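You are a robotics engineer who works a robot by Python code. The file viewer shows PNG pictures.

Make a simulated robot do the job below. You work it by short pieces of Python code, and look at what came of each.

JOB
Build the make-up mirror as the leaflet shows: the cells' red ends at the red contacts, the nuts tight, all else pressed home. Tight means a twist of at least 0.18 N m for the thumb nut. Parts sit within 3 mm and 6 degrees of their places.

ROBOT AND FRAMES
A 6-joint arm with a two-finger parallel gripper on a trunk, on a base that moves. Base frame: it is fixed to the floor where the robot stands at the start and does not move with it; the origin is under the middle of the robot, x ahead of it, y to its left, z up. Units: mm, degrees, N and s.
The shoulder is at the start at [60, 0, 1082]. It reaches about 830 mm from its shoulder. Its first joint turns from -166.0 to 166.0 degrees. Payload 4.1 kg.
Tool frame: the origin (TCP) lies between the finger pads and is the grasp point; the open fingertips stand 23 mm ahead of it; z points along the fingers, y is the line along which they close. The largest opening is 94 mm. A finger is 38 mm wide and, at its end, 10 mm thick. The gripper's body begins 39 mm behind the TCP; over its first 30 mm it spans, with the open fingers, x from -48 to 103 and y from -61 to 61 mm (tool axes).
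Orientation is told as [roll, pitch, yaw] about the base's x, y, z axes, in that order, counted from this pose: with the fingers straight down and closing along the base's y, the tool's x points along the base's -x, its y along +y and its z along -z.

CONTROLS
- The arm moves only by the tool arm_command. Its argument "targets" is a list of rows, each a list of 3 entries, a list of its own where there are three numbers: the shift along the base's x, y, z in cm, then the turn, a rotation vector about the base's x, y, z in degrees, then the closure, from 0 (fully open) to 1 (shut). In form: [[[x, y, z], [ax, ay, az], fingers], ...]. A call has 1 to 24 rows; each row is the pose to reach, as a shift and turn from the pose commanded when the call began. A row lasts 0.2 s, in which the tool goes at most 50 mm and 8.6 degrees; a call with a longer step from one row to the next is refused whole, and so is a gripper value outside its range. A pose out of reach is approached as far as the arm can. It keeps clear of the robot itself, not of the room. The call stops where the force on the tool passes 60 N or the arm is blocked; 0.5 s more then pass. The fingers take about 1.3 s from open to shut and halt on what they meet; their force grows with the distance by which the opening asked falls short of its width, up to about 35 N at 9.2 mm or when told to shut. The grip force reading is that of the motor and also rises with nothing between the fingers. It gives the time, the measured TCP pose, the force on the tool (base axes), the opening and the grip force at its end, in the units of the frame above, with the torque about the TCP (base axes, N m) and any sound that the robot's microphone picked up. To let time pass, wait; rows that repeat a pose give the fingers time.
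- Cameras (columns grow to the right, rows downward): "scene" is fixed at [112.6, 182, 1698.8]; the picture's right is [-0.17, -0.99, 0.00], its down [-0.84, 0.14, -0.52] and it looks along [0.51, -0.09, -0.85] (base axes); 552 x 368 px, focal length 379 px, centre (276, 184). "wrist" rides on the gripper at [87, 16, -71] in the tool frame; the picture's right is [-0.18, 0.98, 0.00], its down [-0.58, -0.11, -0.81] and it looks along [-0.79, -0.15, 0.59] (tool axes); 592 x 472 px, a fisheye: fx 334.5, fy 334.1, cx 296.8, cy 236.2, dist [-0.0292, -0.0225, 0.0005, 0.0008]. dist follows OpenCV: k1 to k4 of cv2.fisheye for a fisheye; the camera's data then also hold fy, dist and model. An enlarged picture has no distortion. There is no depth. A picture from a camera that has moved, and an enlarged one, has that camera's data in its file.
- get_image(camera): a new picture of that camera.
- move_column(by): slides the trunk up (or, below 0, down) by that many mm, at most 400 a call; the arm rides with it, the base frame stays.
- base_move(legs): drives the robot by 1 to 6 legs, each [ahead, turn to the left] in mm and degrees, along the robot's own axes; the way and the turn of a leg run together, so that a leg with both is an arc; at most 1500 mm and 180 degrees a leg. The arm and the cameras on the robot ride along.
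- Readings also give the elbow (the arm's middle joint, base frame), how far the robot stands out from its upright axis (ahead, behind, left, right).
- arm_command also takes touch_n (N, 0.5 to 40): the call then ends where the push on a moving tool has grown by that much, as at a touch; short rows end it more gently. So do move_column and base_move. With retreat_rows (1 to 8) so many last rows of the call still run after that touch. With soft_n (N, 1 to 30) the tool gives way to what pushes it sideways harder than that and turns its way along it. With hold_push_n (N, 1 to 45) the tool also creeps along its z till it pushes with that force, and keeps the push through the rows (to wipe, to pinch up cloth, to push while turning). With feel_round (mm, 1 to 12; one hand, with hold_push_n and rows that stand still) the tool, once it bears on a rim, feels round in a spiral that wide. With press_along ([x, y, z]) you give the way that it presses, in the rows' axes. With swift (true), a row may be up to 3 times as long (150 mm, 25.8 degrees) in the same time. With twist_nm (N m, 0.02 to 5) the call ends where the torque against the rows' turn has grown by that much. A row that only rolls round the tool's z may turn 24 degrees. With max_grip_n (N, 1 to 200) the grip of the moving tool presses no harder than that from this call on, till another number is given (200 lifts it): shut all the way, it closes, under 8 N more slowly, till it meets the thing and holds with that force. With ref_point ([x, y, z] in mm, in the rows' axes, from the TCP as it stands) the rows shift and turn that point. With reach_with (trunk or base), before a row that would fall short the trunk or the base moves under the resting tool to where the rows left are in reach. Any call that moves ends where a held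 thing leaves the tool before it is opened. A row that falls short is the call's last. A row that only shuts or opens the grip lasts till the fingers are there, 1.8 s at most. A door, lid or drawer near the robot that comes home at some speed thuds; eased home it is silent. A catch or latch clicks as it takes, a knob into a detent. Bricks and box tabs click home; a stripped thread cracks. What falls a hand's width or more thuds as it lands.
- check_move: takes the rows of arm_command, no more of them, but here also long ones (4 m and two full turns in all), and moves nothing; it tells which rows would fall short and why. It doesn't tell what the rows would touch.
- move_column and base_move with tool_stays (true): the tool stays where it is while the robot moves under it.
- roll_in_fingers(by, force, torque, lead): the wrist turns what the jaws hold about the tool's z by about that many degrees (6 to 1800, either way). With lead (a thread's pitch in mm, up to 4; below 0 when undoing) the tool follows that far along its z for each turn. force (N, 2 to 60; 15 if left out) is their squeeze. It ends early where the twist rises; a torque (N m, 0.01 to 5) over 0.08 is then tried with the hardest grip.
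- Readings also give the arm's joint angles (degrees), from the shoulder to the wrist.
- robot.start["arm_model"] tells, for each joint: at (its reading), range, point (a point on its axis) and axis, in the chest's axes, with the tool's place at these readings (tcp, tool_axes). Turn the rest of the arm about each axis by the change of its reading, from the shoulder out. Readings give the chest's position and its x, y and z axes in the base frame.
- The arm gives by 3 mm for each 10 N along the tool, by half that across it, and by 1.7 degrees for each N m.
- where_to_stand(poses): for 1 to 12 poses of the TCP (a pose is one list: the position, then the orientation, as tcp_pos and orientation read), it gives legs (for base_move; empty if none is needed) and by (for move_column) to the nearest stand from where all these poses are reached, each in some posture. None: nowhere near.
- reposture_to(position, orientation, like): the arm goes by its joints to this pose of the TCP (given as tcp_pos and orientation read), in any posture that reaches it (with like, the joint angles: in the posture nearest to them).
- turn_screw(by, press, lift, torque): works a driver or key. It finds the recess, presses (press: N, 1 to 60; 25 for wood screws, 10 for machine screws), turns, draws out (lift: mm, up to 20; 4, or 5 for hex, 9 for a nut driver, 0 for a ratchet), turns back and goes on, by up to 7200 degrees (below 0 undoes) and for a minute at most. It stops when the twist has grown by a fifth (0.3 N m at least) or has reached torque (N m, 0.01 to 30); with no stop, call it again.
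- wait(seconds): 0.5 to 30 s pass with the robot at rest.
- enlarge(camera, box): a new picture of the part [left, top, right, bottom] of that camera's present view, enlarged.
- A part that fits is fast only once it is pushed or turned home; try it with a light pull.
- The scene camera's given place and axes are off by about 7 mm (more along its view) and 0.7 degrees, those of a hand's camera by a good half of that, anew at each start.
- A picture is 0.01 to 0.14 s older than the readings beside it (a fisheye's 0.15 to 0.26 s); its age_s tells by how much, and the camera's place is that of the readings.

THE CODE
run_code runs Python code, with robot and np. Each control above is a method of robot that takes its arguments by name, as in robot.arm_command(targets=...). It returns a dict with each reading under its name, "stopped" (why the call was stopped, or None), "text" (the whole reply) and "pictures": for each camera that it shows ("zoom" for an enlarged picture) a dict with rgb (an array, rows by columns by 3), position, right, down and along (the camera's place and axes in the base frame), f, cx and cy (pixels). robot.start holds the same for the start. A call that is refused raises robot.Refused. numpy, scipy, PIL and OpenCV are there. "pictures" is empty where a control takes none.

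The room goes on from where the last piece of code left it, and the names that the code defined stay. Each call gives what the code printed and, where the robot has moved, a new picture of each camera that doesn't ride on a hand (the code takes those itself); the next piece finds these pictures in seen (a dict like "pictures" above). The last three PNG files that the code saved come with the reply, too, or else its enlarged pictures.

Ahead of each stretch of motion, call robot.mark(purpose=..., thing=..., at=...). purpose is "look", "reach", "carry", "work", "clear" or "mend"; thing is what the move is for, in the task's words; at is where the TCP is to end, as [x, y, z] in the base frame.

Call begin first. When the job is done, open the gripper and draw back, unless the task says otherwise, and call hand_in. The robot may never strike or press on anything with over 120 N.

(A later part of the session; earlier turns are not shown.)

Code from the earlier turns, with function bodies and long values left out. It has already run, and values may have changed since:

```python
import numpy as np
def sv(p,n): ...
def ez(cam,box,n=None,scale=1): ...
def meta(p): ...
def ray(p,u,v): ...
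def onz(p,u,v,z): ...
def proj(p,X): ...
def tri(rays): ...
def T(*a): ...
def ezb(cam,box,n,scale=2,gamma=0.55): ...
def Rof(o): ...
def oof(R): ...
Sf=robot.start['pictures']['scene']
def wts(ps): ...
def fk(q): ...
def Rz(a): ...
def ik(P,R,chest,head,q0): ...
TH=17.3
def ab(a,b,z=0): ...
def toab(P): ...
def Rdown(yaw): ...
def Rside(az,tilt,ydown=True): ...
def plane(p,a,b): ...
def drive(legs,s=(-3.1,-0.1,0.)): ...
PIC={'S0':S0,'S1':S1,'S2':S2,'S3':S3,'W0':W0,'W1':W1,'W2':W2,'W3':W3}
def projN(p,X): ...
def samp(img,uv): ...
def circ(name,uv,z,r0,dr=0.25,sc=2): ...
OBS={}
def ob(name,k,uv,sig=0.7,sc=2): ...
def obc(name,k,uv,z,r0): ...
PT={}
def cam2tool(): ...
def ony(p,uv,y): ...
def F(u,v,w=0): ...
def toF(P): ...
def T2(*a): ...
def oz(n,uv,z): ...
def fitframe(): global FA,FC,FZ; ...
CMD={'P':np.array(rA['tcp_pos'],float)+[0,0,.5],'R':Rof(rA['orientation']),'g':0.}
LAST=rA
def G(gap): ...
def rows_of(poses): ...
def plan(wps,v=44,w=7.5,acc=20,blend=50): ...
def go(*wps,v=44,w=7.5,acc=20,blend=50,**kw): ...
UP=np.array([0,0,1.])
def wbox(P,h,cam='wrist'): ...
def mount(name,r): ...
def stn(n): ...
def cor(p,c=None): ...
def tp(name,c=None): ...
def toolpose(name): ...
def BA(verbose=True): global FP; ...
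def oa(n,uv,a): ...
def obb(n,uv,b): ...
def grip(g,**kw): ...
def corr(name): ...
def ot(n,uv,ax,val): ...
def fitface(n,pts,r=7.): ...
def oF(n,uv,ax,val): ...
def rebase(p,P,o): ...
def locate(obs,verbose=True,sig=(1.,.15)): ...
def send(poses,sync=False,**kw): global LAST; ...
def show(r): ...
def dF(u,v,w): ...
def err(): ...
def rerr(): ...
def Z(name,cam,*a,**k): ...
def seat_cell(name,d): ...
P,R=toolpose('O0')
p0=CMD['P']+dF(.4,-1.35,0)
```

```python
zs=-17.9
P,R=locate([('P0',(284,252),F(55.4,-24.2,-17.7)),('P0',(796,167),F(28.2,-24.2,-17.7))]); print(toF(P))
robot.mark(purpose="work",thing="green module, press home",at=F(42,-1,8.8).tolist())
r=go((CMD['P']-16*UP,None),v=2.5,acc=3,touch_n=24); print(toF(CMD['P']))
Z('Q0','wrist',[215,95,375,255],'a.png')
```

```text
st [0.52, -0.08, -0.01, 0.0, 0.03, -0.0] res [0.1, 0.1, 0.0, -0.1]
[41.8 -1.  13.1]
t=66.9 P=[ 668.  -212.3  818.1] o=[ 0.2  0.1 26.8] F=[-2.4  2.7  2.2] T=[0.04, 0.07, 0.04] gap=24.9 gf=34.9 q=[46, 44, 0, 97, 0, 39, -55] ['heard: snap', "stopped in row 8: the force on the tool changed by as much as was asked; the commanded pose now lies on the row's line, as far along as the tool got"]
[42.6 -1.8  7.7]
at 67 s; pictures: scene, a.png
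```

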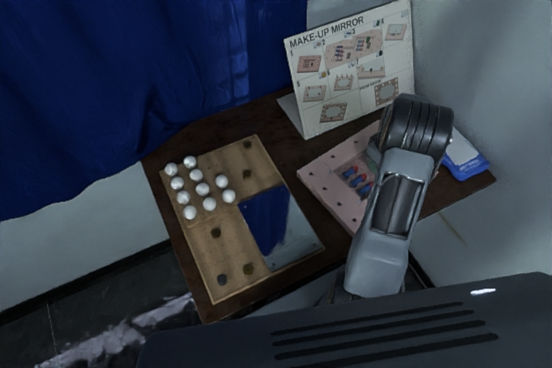

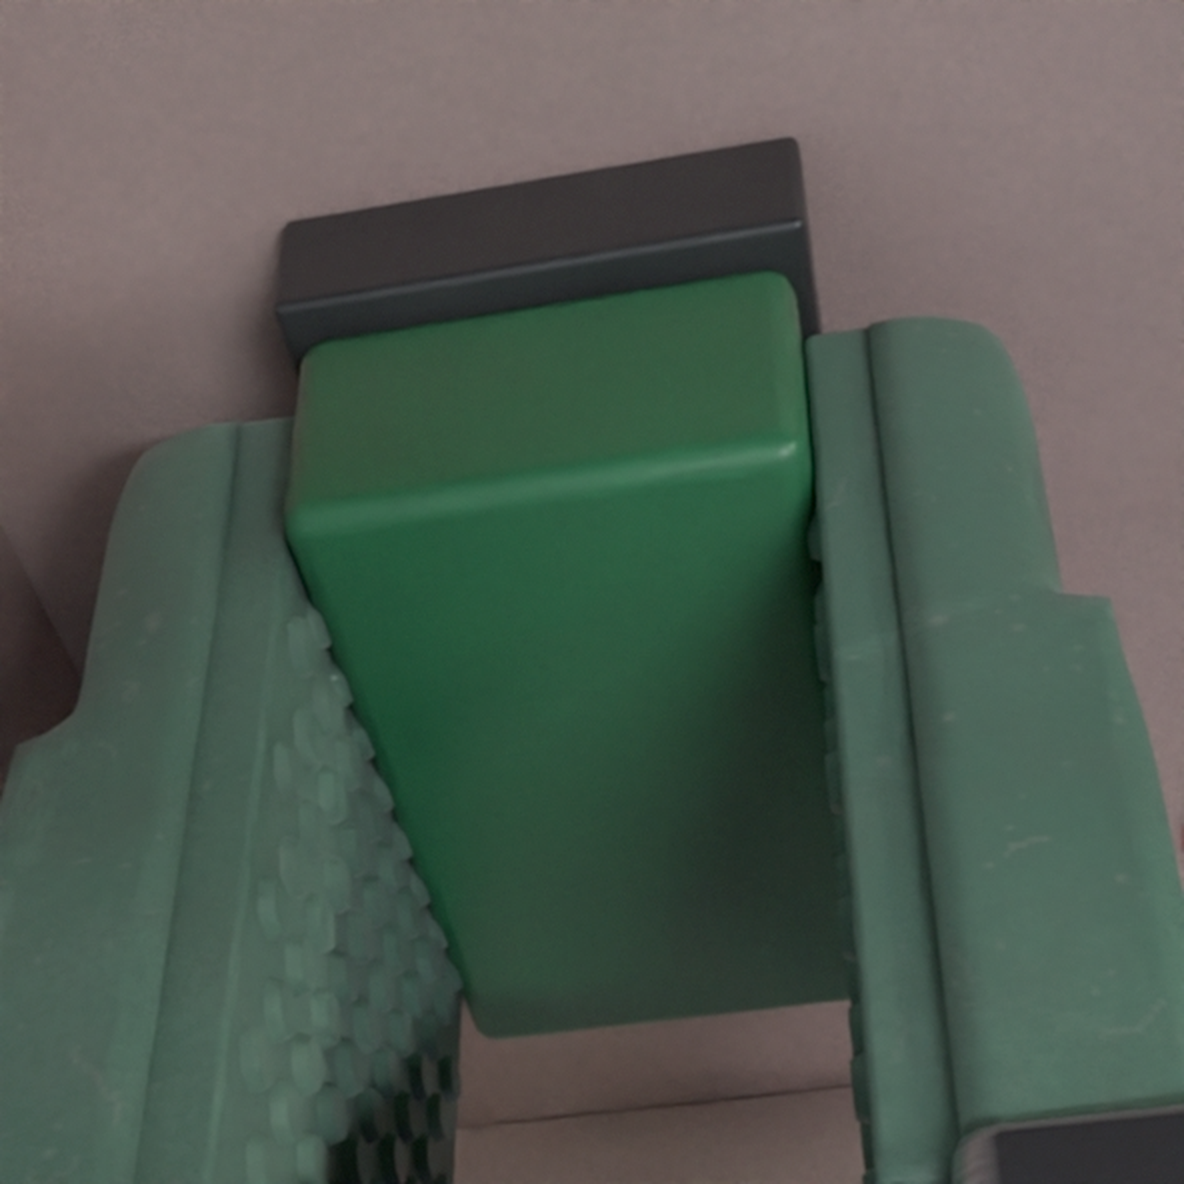

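```python
for k in ['mFL','mFR','mBL','mBR']: print(k,toab(PT[k]))
MC=np.mean([PT[k] for k in ['mFL','mFR','mBL','mBR']],0)
d=PT['mBL']+PT['mBR']-PT['mFL']-PT['mFR']; MA=np.degrees(np.arctan2(d[1],d[0])); print(MC,MA,np.linalg.norm(d)/2,np.linalg.norm(PT['mFL']+PT['mBL']-PT['mFR']-PT['mBR'])/2)
def Mi(x,y,z=0): return MC+Rz(MA)@np.array([x,y,z],float)
def toM(P): return Rz(-MA)@(np.array(P)-MC)
def oM(n,uv,ax,val):
    o,d=ray(cor(PIC[n]),uv[0]/2,uv[1]/2); o=toM(o); d=Rz(-MA)@d; return o+d*(val-o[ax])/d[ax]
print('left edge',[oM('B2',uv,2,0) for uv in [(433,0),(700,480),(1057,1184)]],[oM('B2',uv,2,-3) for uv in [(468,0),(783,600),(846,731)]])
print('corner',oM('W2',(326,617),2,0),oM('W3',(241,892),2,0),oM('S3',(246,198),2,0),oM('S3',(562,62),2,0))
print('rail',[oM('B2',uv,2,785.9-MC[2]) for uv in [(848,527),(904,646)]])
ch=np.array(LAST['chest position']); hd=np.degrees(np.arctan2(LAST['chest axes'][1][0],LAST['chest axes'][0][0])); print(ch,LAST['chest axes'],hd)
hd=17.7
TILT=13.5; Rp=Rside(MA-90,TILT)
gp=80.
tip=Mi(-24,73.2-25*np.cos(np.radians(TILT)),-3-2.4-25*np.sin(np.radians(TILT)))
PK=tip-Rp@np.array([0,gp/2,23]); print('pick',PK,toab(PK),'lowest',(PK+Rp@[0,gp/2+10,23])[2],(PK+Rp@[0,gp/2+14,7])[2],(PK+Rp@[0,45,-39])[2])
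pre=PK-45*Rp[:,2]; hi=pre+45*UP
q1,e=ik(hi,Rp,ch,hd,np.array([-40,52,115,132,-84,-100.])); print(q1,e)
st=CMD['P']+95*UP; q0,e=ik(st,CMD['R'],ch,hd,np.array([46,44,97,0,39,-55.])); print(q0,e)
hull=np.array([[sx*19,sy*54,z] for sx in(-1,1) for sy in(-1,1) for z in (23,-39)]+[[103,y,z] for y in(-5,37) for z in(-50,-95)]+[[sx*48,sy*48,-70] for sx in(-1,1) for sy in(-1,1)])
for t in np.linspace(0,1,11):
    p,R,pts=fk(q0+(q1-q0)*t); Wd=(Rz(hd)@(p+hull@R.T).T).T+ch; A=np.array([toab(x) for x in Wd]); print(round(t,1),toab(Rz(hd)@p+ch),'minz',A[:,2].min().round(),'a',A[:,0].min().round(),A[:,0].max().round())
```

```text
mFL [447.1   0.8 809.4]
mFR [ 446.2 -114.8  809.4]
mBL [624.9  -0.3 809.4]
mBR [ 623.9 -116.3  809.3]
[528.4 104.2 809.4] 16.88257707982115 177.78420056287035 115.79479084025009
left edge [array([-92.1,  72.5,   0. ]), array([-69.5,  73.5,   0. ]), array([-4.9, 72.4,  0. ])] [array([-91.9,  73. ,  -3. ]), array([-61.1,  73.6,  -3. ]), array([-51.5,  73.2,  -3. ])]
corner [-104.1  -72.5    0. ] [103.  -72.2   0. ] [103.1  71.    0. ] [103.2 -71.5   0. ]
rail [array([-60.4,  72.6, -23.5]), array([-51. ,  72.7, -23.5])]
[ 184.2   -5.7 1033.3] [[0.9528, 0.3035, 0.0002], [-0.3035, 0.9528, -0.0004], [-0.0003, 0.0003, 1.0]] -17.668489762567287
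pick [487.5 156.5 842.4] [511.9   4.4 842.4] lowest 788.3933838542748 788.2390299943786 807.7288460153293
[ -44.7   42.5  115.8  137.   -92.2 -105. ] 9.573915851519698e-13
[ 45.6  32.7  96.8   0.   50.5 -54.7] 1.2221597536402821e-13
0.0 [ 574.  -401.7  913.1] minz 890.0 a 466.0 629.0
0.1 [ 663.3 -342.7  901.3] minz 871.0 a 534.0 702.0
0.2 [ 732.1 -280.7  897.7] minz 861.0 a 592.0 770.0
0.3 [ 777.7 -221.1  896.6] minz 856.0 a 635.0 814.0
0.4 [ 799.3 -166.9  893.7] minz 849.0 a 658.0 831.0
0.5 [ 797.  -118.9  887.5] minz 839.0 a 657.0 830.0
0.6 [772.  -77.  879.1] minz 827.0 a 634.0 809.0
0.7 [726.5 -40.4 871.9] minz 815.0 a 592.0 766.0
0.8 [664.3  -8.2 870.5] minz 810.0 a 537.0 701.0
0.9 [590.8  20.9 878.5] minz 817.0 a 475.0 634.0
1.0 [512.3  48.2 897.9] minz 840.0 a 410.0 561.0
at 67 s; pictures: none, as the robot has not moved
```

```python
def sweep(q0,q1):
    for t in np.linspace(0,1,9):
        p,R,pts=fk(q0+(q1-q0)*t); Wd=(Rz(hd)@(p+hull@R.T).T).T+ch; A=np.array([toab(x) for x in Wd]); print('  ',round(t,2),toab(Rz(hd)@p+ch),'minz',A[:,2].min().round(),'a',A[:,0].min().round(),A[:,0].max().round(),'b',A[:,1].min().round(),A[:,1].max().round())
hi=pre+85*UP; q1,e=ik(hi,Rp,ch,hd,np.array([-40,52,115,132,-84,-100.])); print(q1,e)
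SA=ab(520,40,945)
q0,e=ik(SA,Rdown(FA+100),ch,hd,np.array([-20,20,120,0,39,0.])); print(q0,e); sweep(q0,q1)
TP=14.5; Rl=Rside(FA+90,TP)
PL=F(24,-70,41)
def bywrist(a,b,z,az,t=14.): 
    R=Rside(az+TH,t); return ab(a,b,z)+177*R[:,2],R
CW=[(PK+65*UP,Rp),bywrist(535,-60,950,-82),bywrist(440,-290,950,-55),(PL+45*UP,Rl)]
sav=dict(CMD); CMD.update(P=PK.copy(),R=Rp,g=1.); ps=plan(CW,blend=110); CMD.update(sav)
q=q1; plate=np.array([[x,0,z] for x in(80,-128) for z in(-2,145)])
print(len(ps))
for P,R,g in ps:
    q,e=ik(P,R,ch,hd,q); A=np.array([toab(P+R@x) for x in plate]); print(toab(P),q,round(e,1),'a max',A[:,0].max().round(),'b min',A[:,1].min().round(),'z',A[:,2].min().round())
```

```text
[ -44.7   36.   117.5  136.8  -95.8 -108.3] 2.0425967920189164e-13
[-18.8   2.  135.1   0.   42.9  -0.3] 1.525455335894277e-13
   0.0 [520.  40. 945.] minz 922.0 a 411.0 581.0 b -21.0 101.0
   0.12 [564.5 101.2 940.1] minz 906.0 a 438.0 612.0 b 25.0 162.0
   0.25 [611.1 137.4 944.3] minz 908.0 a 471.0 657.0 b 60.0 199.0
   0.38 [650.5 145.4 948.3] minz 915.0 a 506.0 694.0 b 75.0 206.0
   0.5 [672.3 129.2 946.6] minz 896.0 a 530.0 708.0 b 73.0 186.0
   0.62 [668.3  98.9 939.4] minz 880.0 a 529.0 703.0 b 38.0 175.0
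   0.75 [636.   67.6 931.2] minz 873.0 a 499.0 677.0 b 8.0 158.0
   0.88 [580.2  47.8 928.9] minz 867.0 a 454.0 617.0 b -2.0 140.0
   1.0 [512.3  48.2 937.9] minz 880.0 a 410.0 561.0 b 13.0 150.0
22
[511.9   4.4 852.1] [-39.9  48.2 119.2 132.3 -84.8 -99.5] 0.0 a max 640.0 b min -137.0 z 818.0
[512.5   1.9 881.1] [ -39.6   42.9  121.6  132.   -86.7 -101.8] 0.0 a max 640.0 b min -140.0 z 847.0
[518.6 -28.9 906.5] [ -35.4   37.   126.4  127.   -86.2 -103.5] 0.0 a max 649.0 b min -171.0 z 872.0
[527.1 -71.4 907.3] [ -28.9   35.4  130.5  119.3  -83.  -102.7] 0.0 a max 661.0 b min -215.0 z 873.0
[ 535.7 -114.   907.3] [ -21.7   34.3  133.4  110.6  -80.3 -101.8] 0.0 a max 673.0 b min -260.0 z 873.0
[ 543.8 -156.6  907.2] [ -13.8   33.6  135.5  101.2  -78.1 -101.1] 0.0 a max 685.0 b min -304.0 z 873.0
[ 549.5 -199.6  907.2] [  -5.6   32.9  137.3   90.4  -75.9 -100. ] 0.0 a max 696.0 b min -350.0 z 872.0
[ 552.2 -242.9  907.2] [  3.4  32.4 139.   77.8 -74.  -98.7] 0.0 a max 706.0 b min -397.0 z 872.0
[ 551.9 -286.3  907.2] [ 13.2  32.  140.3  63.2 -72.4 -97.1] 0.0 a max 714.0 b min -444.0 z 872.0
[ 548.8 -329.6  907.2] [ 24.   31.8 140.8  46.6 -70.8 -95.5] 0.0 a max 719.0 b min -490.0 z 872.0
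[ 544.4 -372.8  907.2] [ 35.1  32.2 139.5  29.4 -68.7 -94.2] 0.0 a max 723.0 b min -534.0 z 872.0
[ 539.8 -406.8  906.9] [ 44.6  33.  137.3  12.8 -66.5 -92.2] 0.0 a max 724.0 b min -568.0 z 872.0
[ 535.5 -414.1  905.9] [ 50.5  33.2 137.2  -1.3 -66.3 -89.8] 0.0 a max 724.0 b min -573.0 z 871.0
[ 531.3 -415.8  904.7] [ 55.6  33.5 136.8 -14.6 -66.4 -87.5] 0.0 a max 721.0 b min -569.0 z 869.0
[ 527.3 -415.2  903.6] [ 60.2  34.  135.8 -27.3 -66.7 -85.2] 0.0 a max 715.0 b min -560.0 z 868.0
[ 523.3 -413.2  902.4] [ 64.3  34.7 134.2 -39.5 -67.  -82.8] 0.0 a max 706.0 b min -548.0 z 867.0
[ 519.2 -410.3  901.2] [ 67.7  35.6 132.  -51.1 -67.7 -80.2] 0.0 a max 694.0 b min -532.0 z 865.0
[ 515.2 -406.6  900. ] [ 70.4  36.7 129.4 -62.1 -68.7 -77.4] 0.0 a max 679.0 b min -514.0 z 864.0
[ 511.2 -402.5  898.7] [ 72.6  37.9 126.4 -72.2 -70.2 -74.7] 0.0 a max 661.0 b min -493.0 z 863.0
[ 507.2 -398.4  897.5] [ 74.   39.3 123.1 -81.5 -72.2 -72.1] 0.0 a max 651.0 b min -478.0 z 861.0
[ 504.5 -395.6  896.7] [ 74.8  40.3 120.8 -87.4 -73.8 -70.5] 0.0 a max 655.0 b min -475.0 z 860.0
[ 503.6 -394.7  896.4] [ 74.9  40.7 119.9 -89.3 -74.4 -70. ] 0.0 a max 655.0 b min -474.0 z 860.0
at 67 s; pictures: none, as the robot has not moved
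```

```python
robot.mark(purpose="clear",thing="green module",at=(CMD['P']+80*UP).tolist())
r=grip(G(34))
robot.mark(purpose="reach",thing="mirror",at=PK.tolist())
SA=ab(520,40,955); hi=pre+95*UP
p0=CMD['P'].copy()
r=go((np.r_[p0[:2],900],None),(SA,Rdown(FA+100),G(gp)),blend=50)
Z('Sx_0','scene',[292,115,442,240],'b.png')
q1,e=ik(hi,Rp,ch,hd,q1)
def seven(q): return [float(q[0]),float(q[1]),0.,*[float(x) for x in q[2:]]]
r=robot.reposture_to(position=hi.tolist(),orientation=oof(Rp).tolist(),like=seven(q1)); LAST=r; show(r)
CMD.update(P=hi.copy(),R=Rp); print(hi,oof(Rp))
sv(robot.get_image(camera='wrist')['pictures']['wrist'],'a.png')
```

```text
t=68.1 P=[ 668.1 -212.3  818.2] o=[ 0.2  0.1 26.9] F=[ 0.4  0.1 -0.4] T=[0.02, -0.02, -0.01] gap=33.9 gf=0.0 q=[46, 44, 0, 98, 0, 39, -55] ['mean force: [-0.24, 0.18, 0.0]']
t=71.4 P=[484.7 194.7 954.8] o=[ 0.  -0.1 36.7] F=[-0.4  1.3 -0.1] T=[0.04, 0.05, 0.01] gap=80.2 gf=0.1 q=[-19, 0, 0, 135, 0, 45, 0] 
t=75.1 P=[474.4 197.6 948.9] o=[-76.5  -0.1  17.1] F=[-0.2 -0.4  0. ] T=[0.0, -0.01, -0.02] gap=80.2 gf=0.1 q=[-45, 34, 0, 118, 137, -97, -109] 
[474.8 198.3 947.9] [-76.5   0.   16.9]
at 75 s; pictures: scene, b.png, a.png
```

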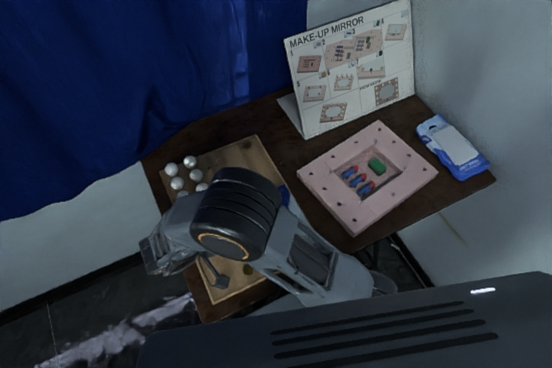

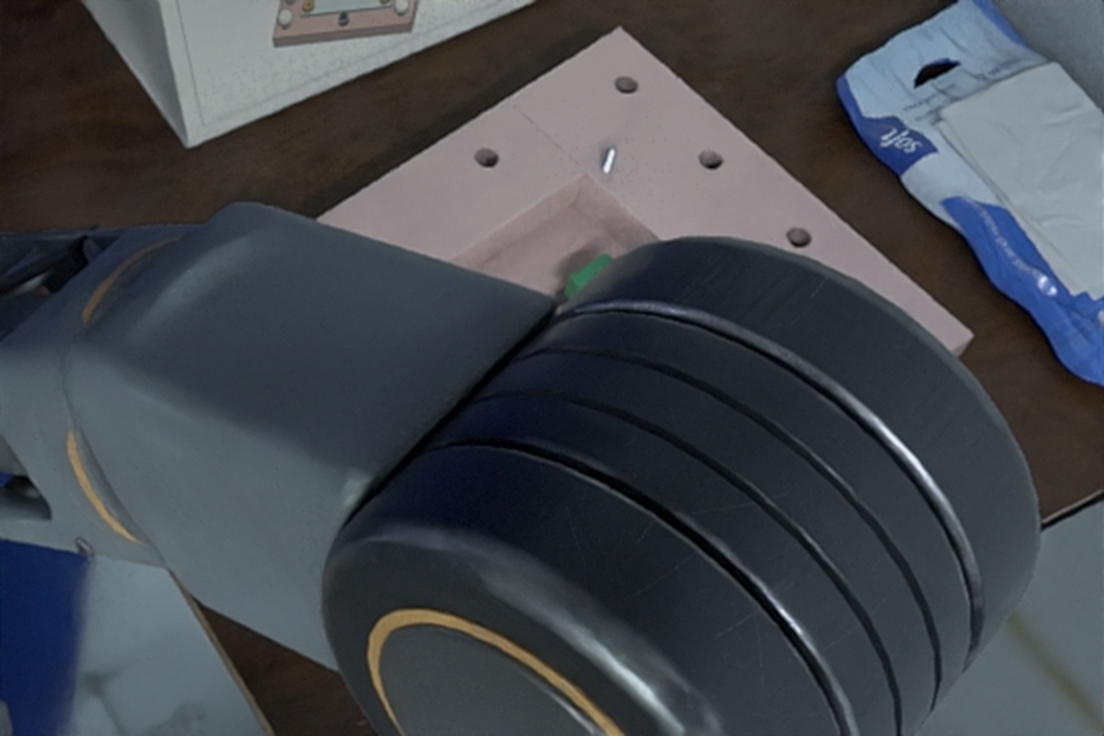

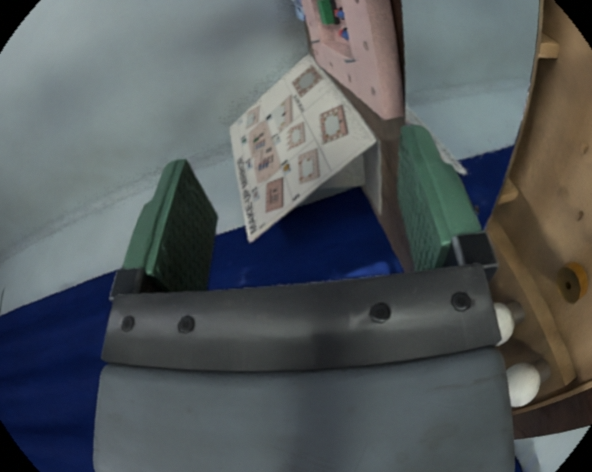

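```python
def sbox(P,h):
    c=projN(cor({**Sf,'cam':'scene'}),np.array(P)); return [c[0]-h*1.5,c[1]-h,c[0]+h*1.5,c[1]+h]
Z('Sy_0','scene',sbox(F(0,0,0),41),'a.png')
for k,(u,v) in {'FL':(-88.8,-58),'FR':(88.8,-58),'BL':(-88.8,58),'BR':(88.8,58)}.items(): Z('Sy_'+k,'scene',sbox(F(u,v,8),20))
r=go((pre+25*UP,None),v=30,acc=15)
r=go((pre,None),v=5,acc=5,touch_n=8)
Z('R0','wrist',[300,0,592,300],'b.png'); sv(robot.get_image(camera='wrist')['pictures']['wrist'],'c.png')
```

```text
t=76.5 P=[475.1 197.9 878.1] o=[-76.4  -0.2  17. ] F=[-0.2  0.  -0.6] T=[0.01, 0.02, 0.0] gap=80.2 gf=0.0 q=[-45, 46, 0, 115, 137, -91, -103] 
t=78.2 P=[474.8 198.1 852.5] o=[-76.4  -0.1  17. ] F=[ 0.  -0.8  0.5] T=[-0.05, -0.04, -0.01] gap=80.2 gf=0.1 q=[-45, 50, 0, 113, 137, -89, -102]
at 78 s; pictures: scene, a.png, b.png, c.png
```

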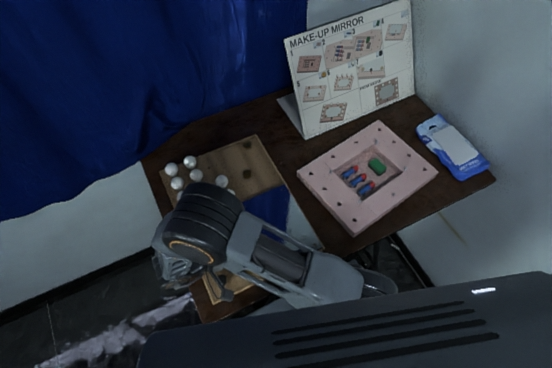

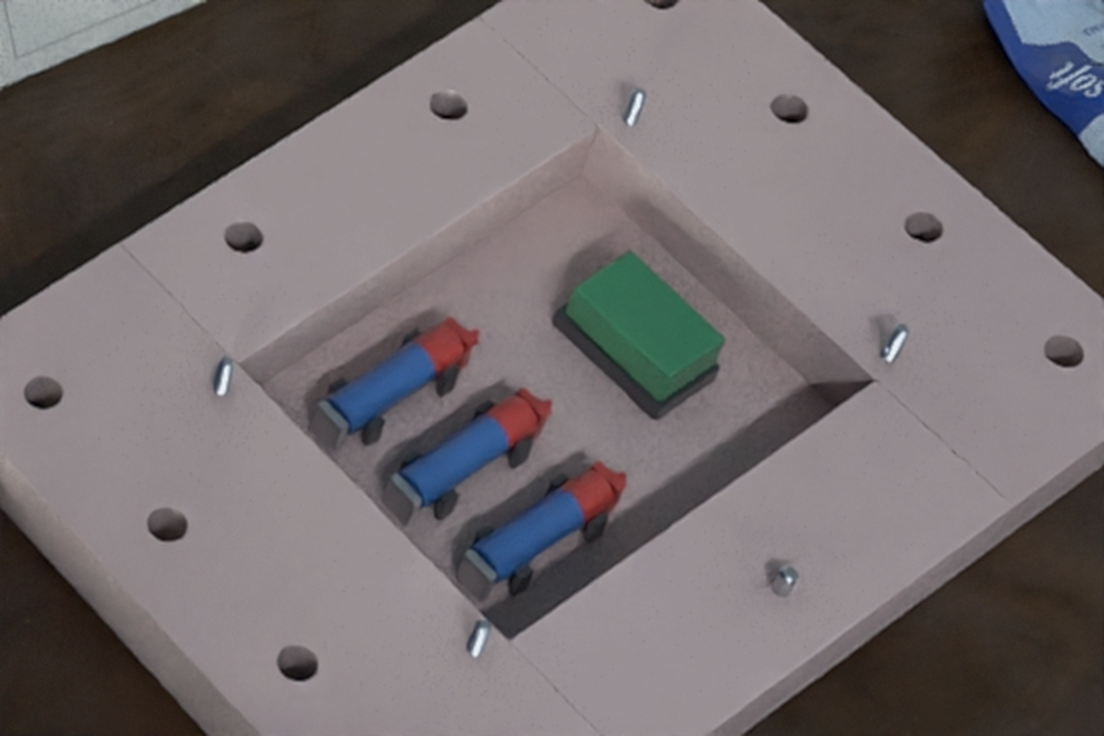

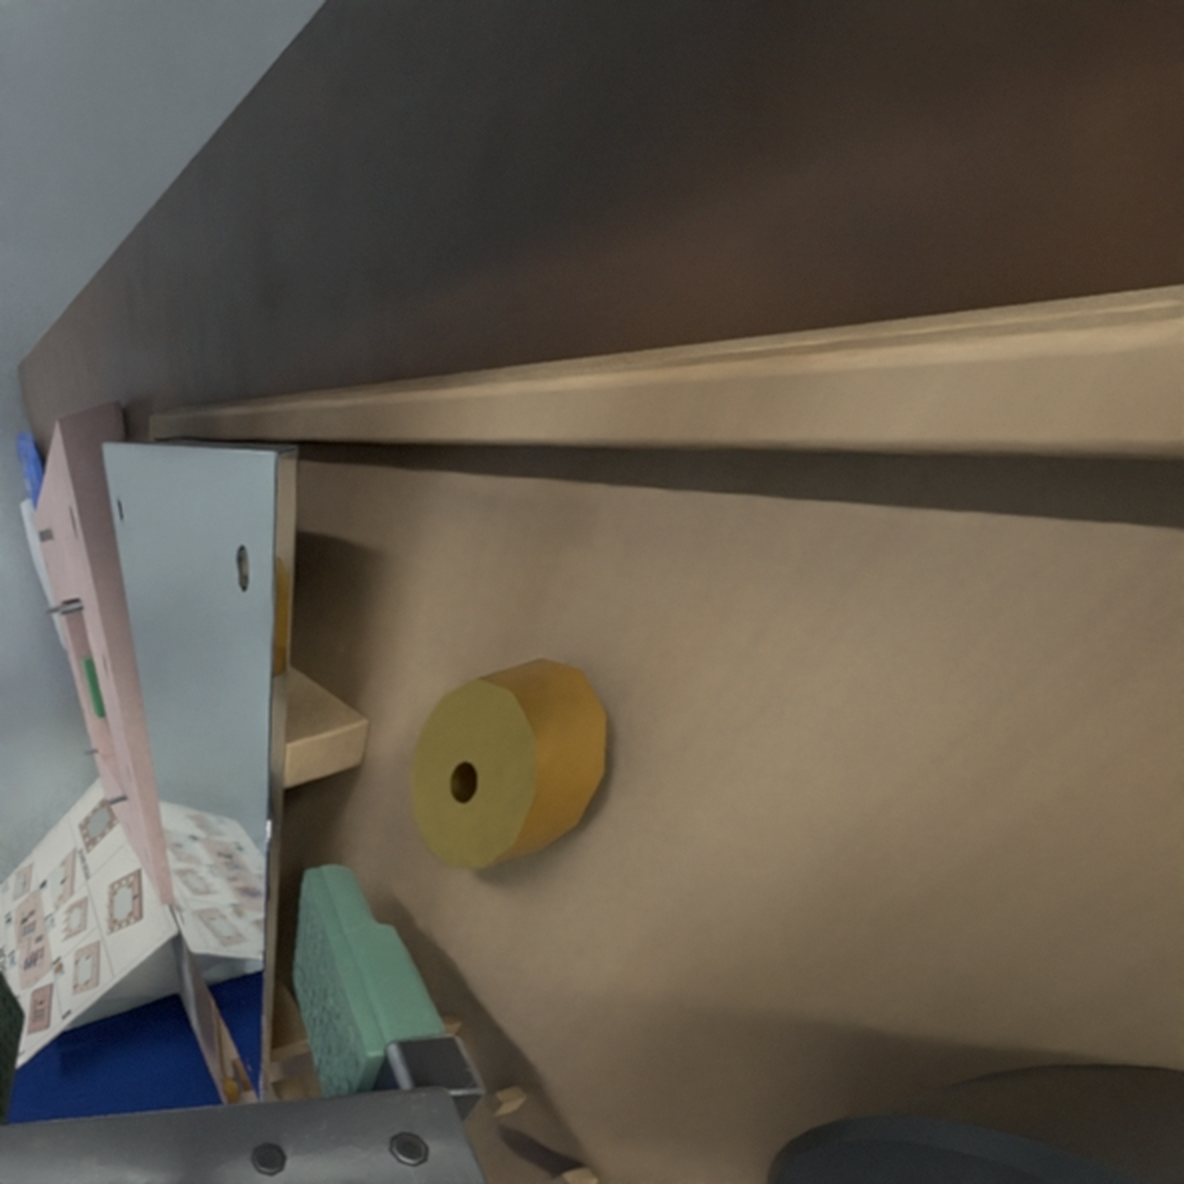

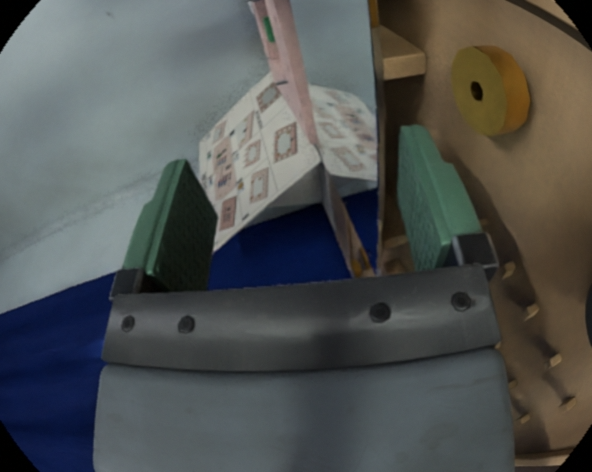

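```python
Z('R1','wrist',[340,0,470,170],'a.png')
P,R=locate([('R0',(463,782),PT['n1']),('R0',(243,567),PT['mFL']),('R0',(121,510),PT['mFR'])]); print(P,oof(R),CMD['P'])
print('corner',oM('R0',(275,450),2,0),oM('R0',(104,443),2,0),'low',oM('R0',(297,446),1,72.7),oM('R0',(286,700),1,72.7),oM('R0',(272,1050),1,72.7))
print('rail foot',oM('R0',(367,721),1,72.7),oM('R0',(361,765),1,72.7))
print('edge in tool',R.T@(Mi(-24,72.7,-3)-P),'floor',)
```

```text
st [-0.79, 0.42, -0.2, -0.0, -0.05, -0.06] res [0.4, 0.2, -0.6, 0.0, -0.5, -0.1]
[475.  198.4 853.2] [-76.5  -0.1  17. ] [474.8 198.3 852.9]
corner [-103.8   72.7    0. ] [-103.4  -67.9    0. ] low [-103.5   72.7   -3.5] [-69.5  72.7  -3.6] [59.6 72.7 -4.6]
rail foot [-60.3  72.7 -23. ] [-50.7  72.7 -23.3]
edge in tool [ 0.4 37.9 43. ] floor
at 78 s; pictures: a.png
```

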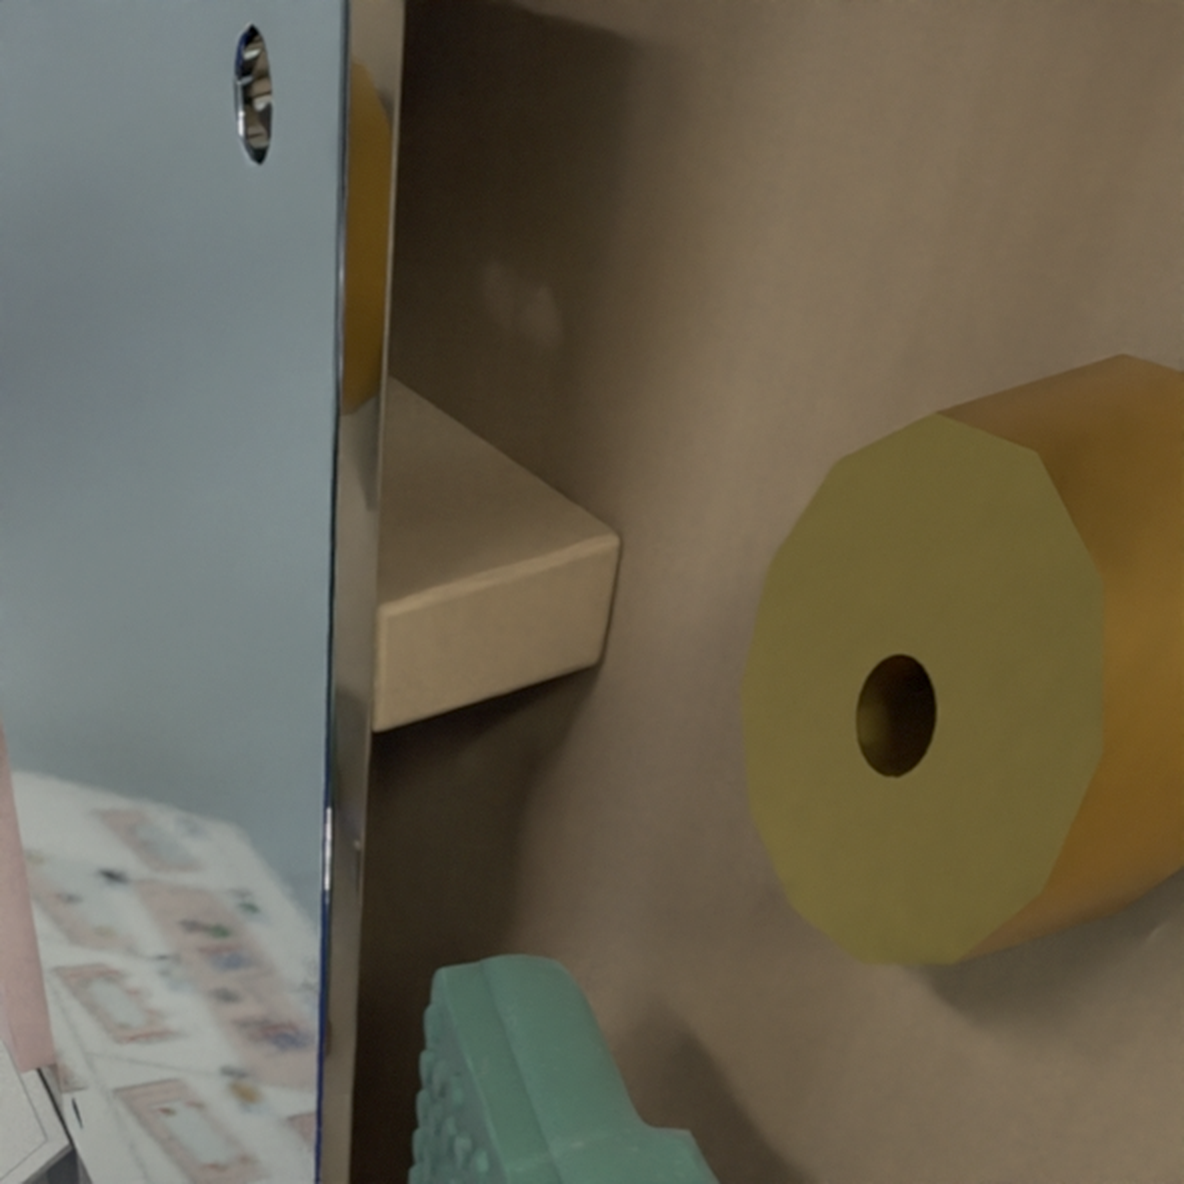

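```python
r=go((pre+4*Rp[:,2]-.6*UP,None),(PK-.6*UP,None),v=5,acc=5,blend=1,touch_n=4)
Z('T0','wrist',[340,0,470,170],'a.png')
if not r['stopped']:
    R_=CMD['R']; p0=CMD['P'].copy()
    ps=[(p0-4*(i+1)/6*Rp[:,2],R_,G(g)) for i,g in enumerate([68,55,42,29,16,0])]
    r=send(ps+[ps[-1]])
    sv(robot.get_image(camera='wrist')['pictures']['wrist'],'b.png')
    Z('U0','wrist',[200,0,420,290],'c.png')
```

```text
t=80.8 P=[487.3 156.3 842.1] o=[-76.3  -0.2  17. ] F=[-0.4 -0.3  0. ] T=[-0.02, -0.01, 0.01] gap=80.2 gf=0.1 q=[-40, 50, 0, 119, 132, -84, -98] 
t=83.8 P=[485.8 160.  841.2] o=[-76.2   0.   17. ] F=[ 0.1  0.  -0.8] T=[0.06, 0.02, 0.02] gap=3.9 gf=35.4 q=[-41, 50, 0, 118, 133, -84, -99]
at 84 s; pictures: scene, a.png, b.png, c.png
```

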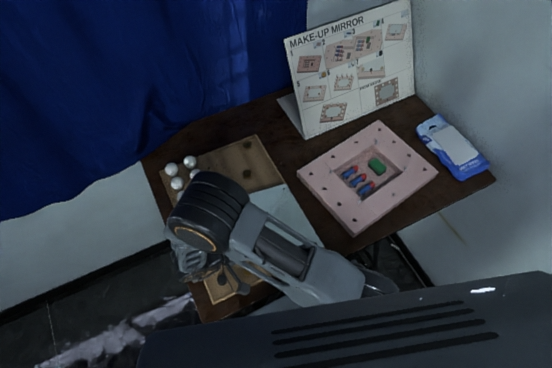

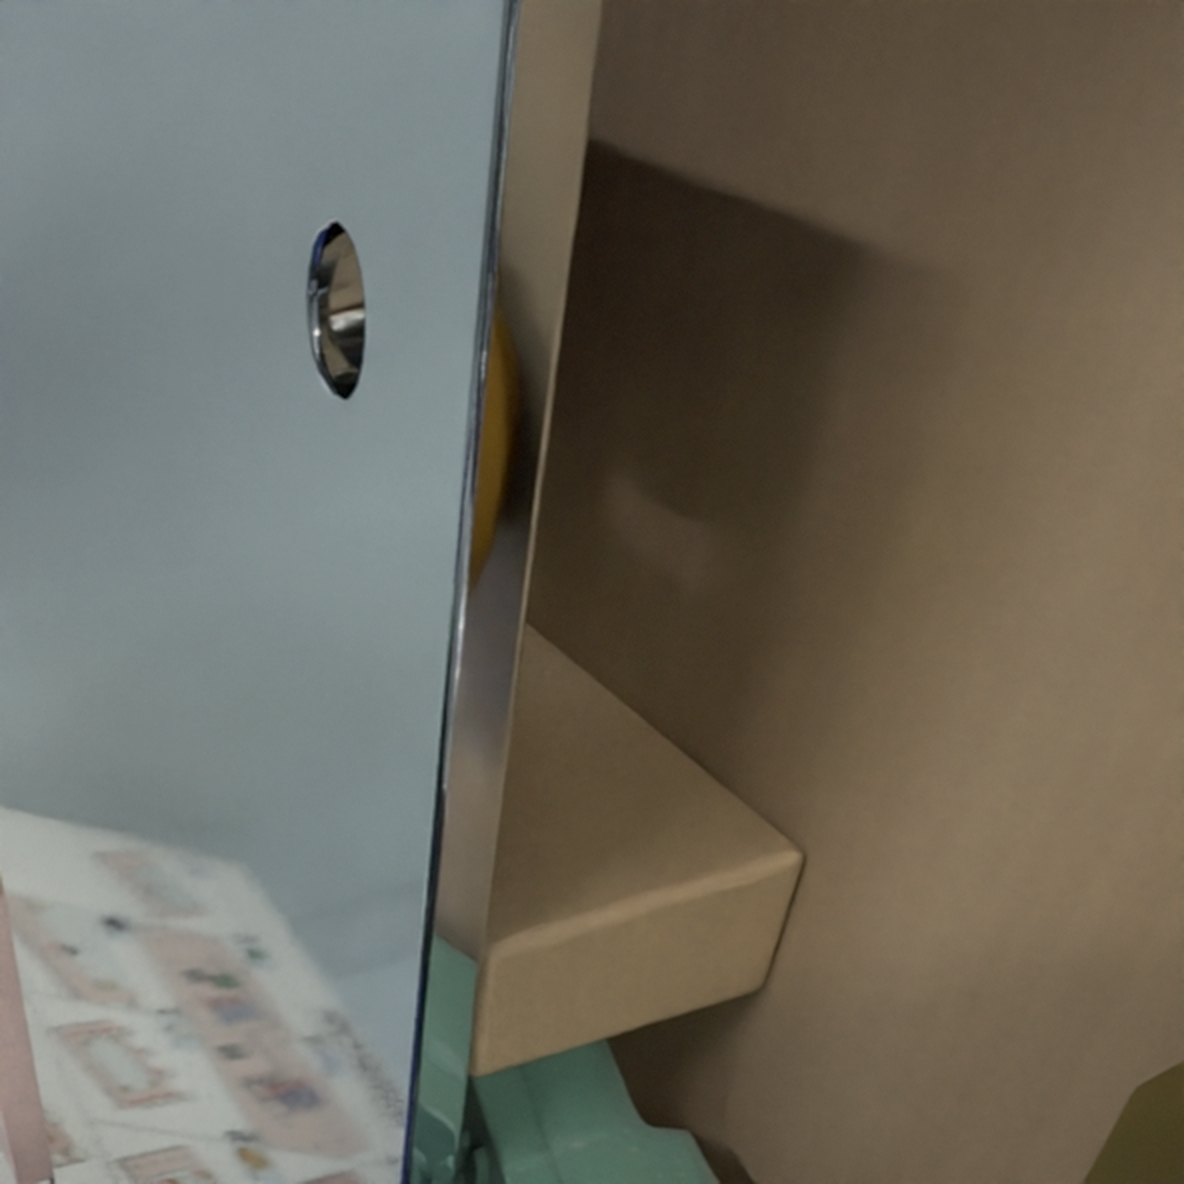

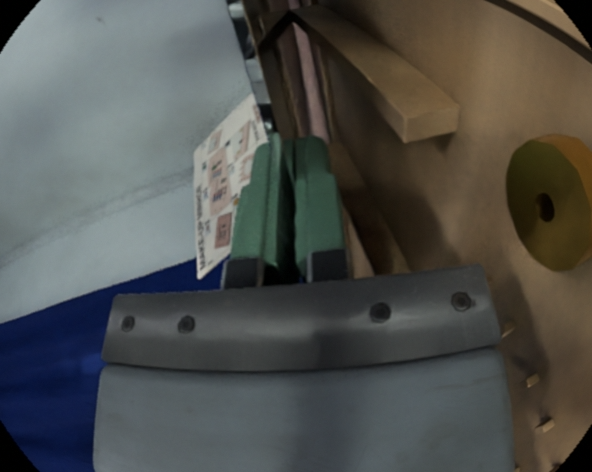

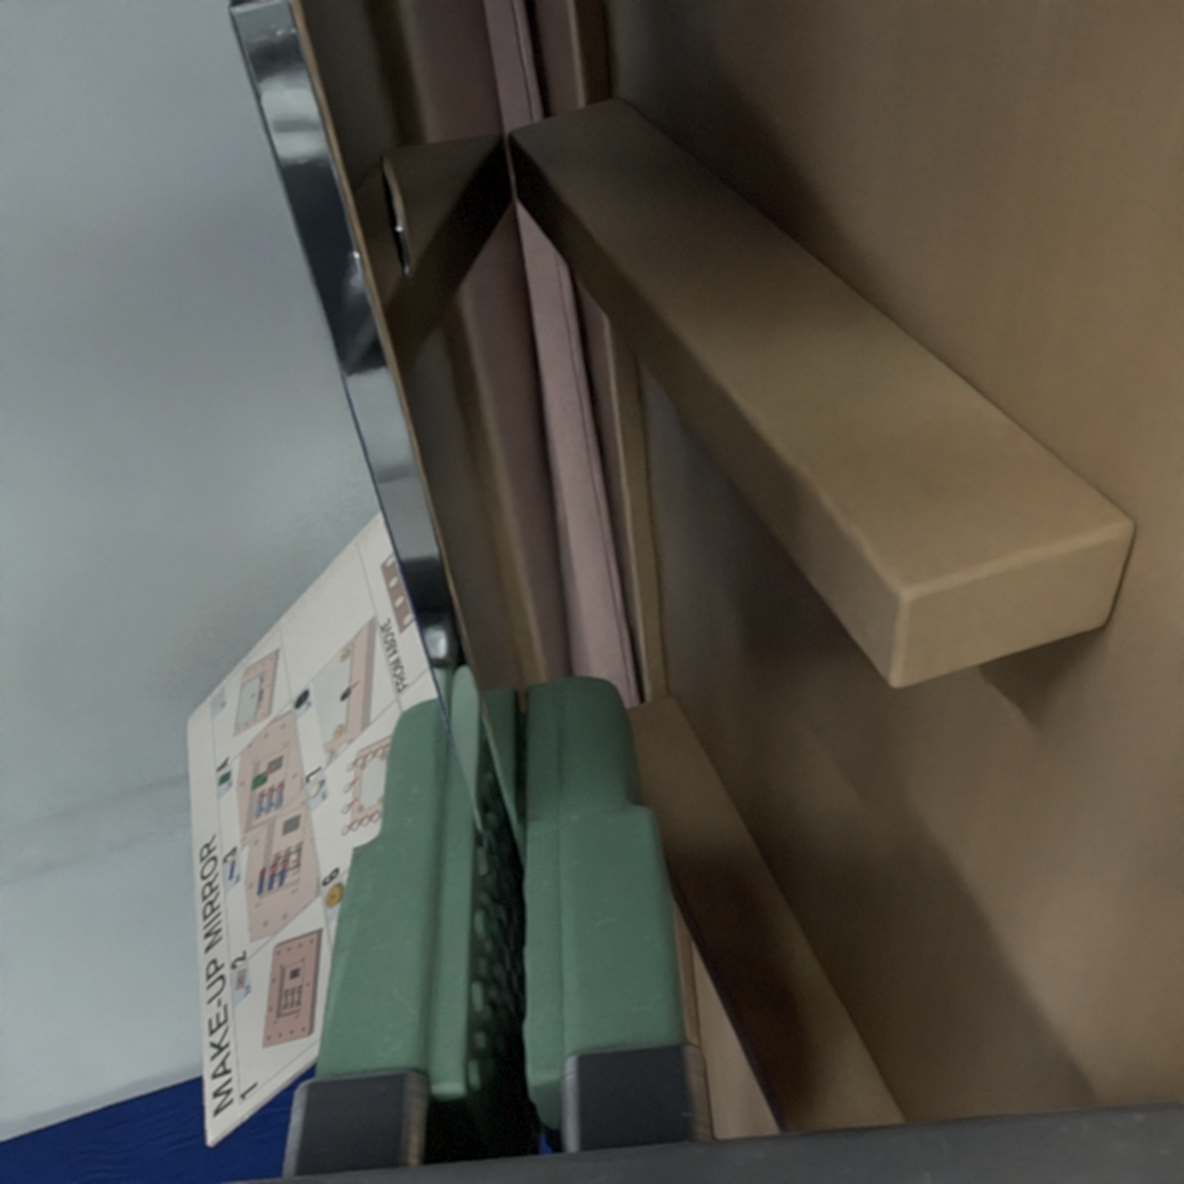

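```python
robot.mark(purpose="carry",thing="mirror",at=PL.tolist())
r=go((CMD['P']+66*UP,None),v=22,acc=9)
Z('V0','wrist',[200,0,420,290],'a.png'); Z('V1','wrist',[150,0,400,60],'b.png')
Z('Sv_0','scene',[215,165,335,285],'c.png')
```

```text
t=85.4 P=[486.2 160.1 909.8] o=[-76.4   0.   17. ] F=[ 0.1  0.6 -3. ] T=[0.18, 0.14, 0.01] gap=3.9 gf=35.5 q=[-41, 38, 0, 122, 133, -90, -104]
at 85 s; pictures: scene, a.png, b.png, c.png
```

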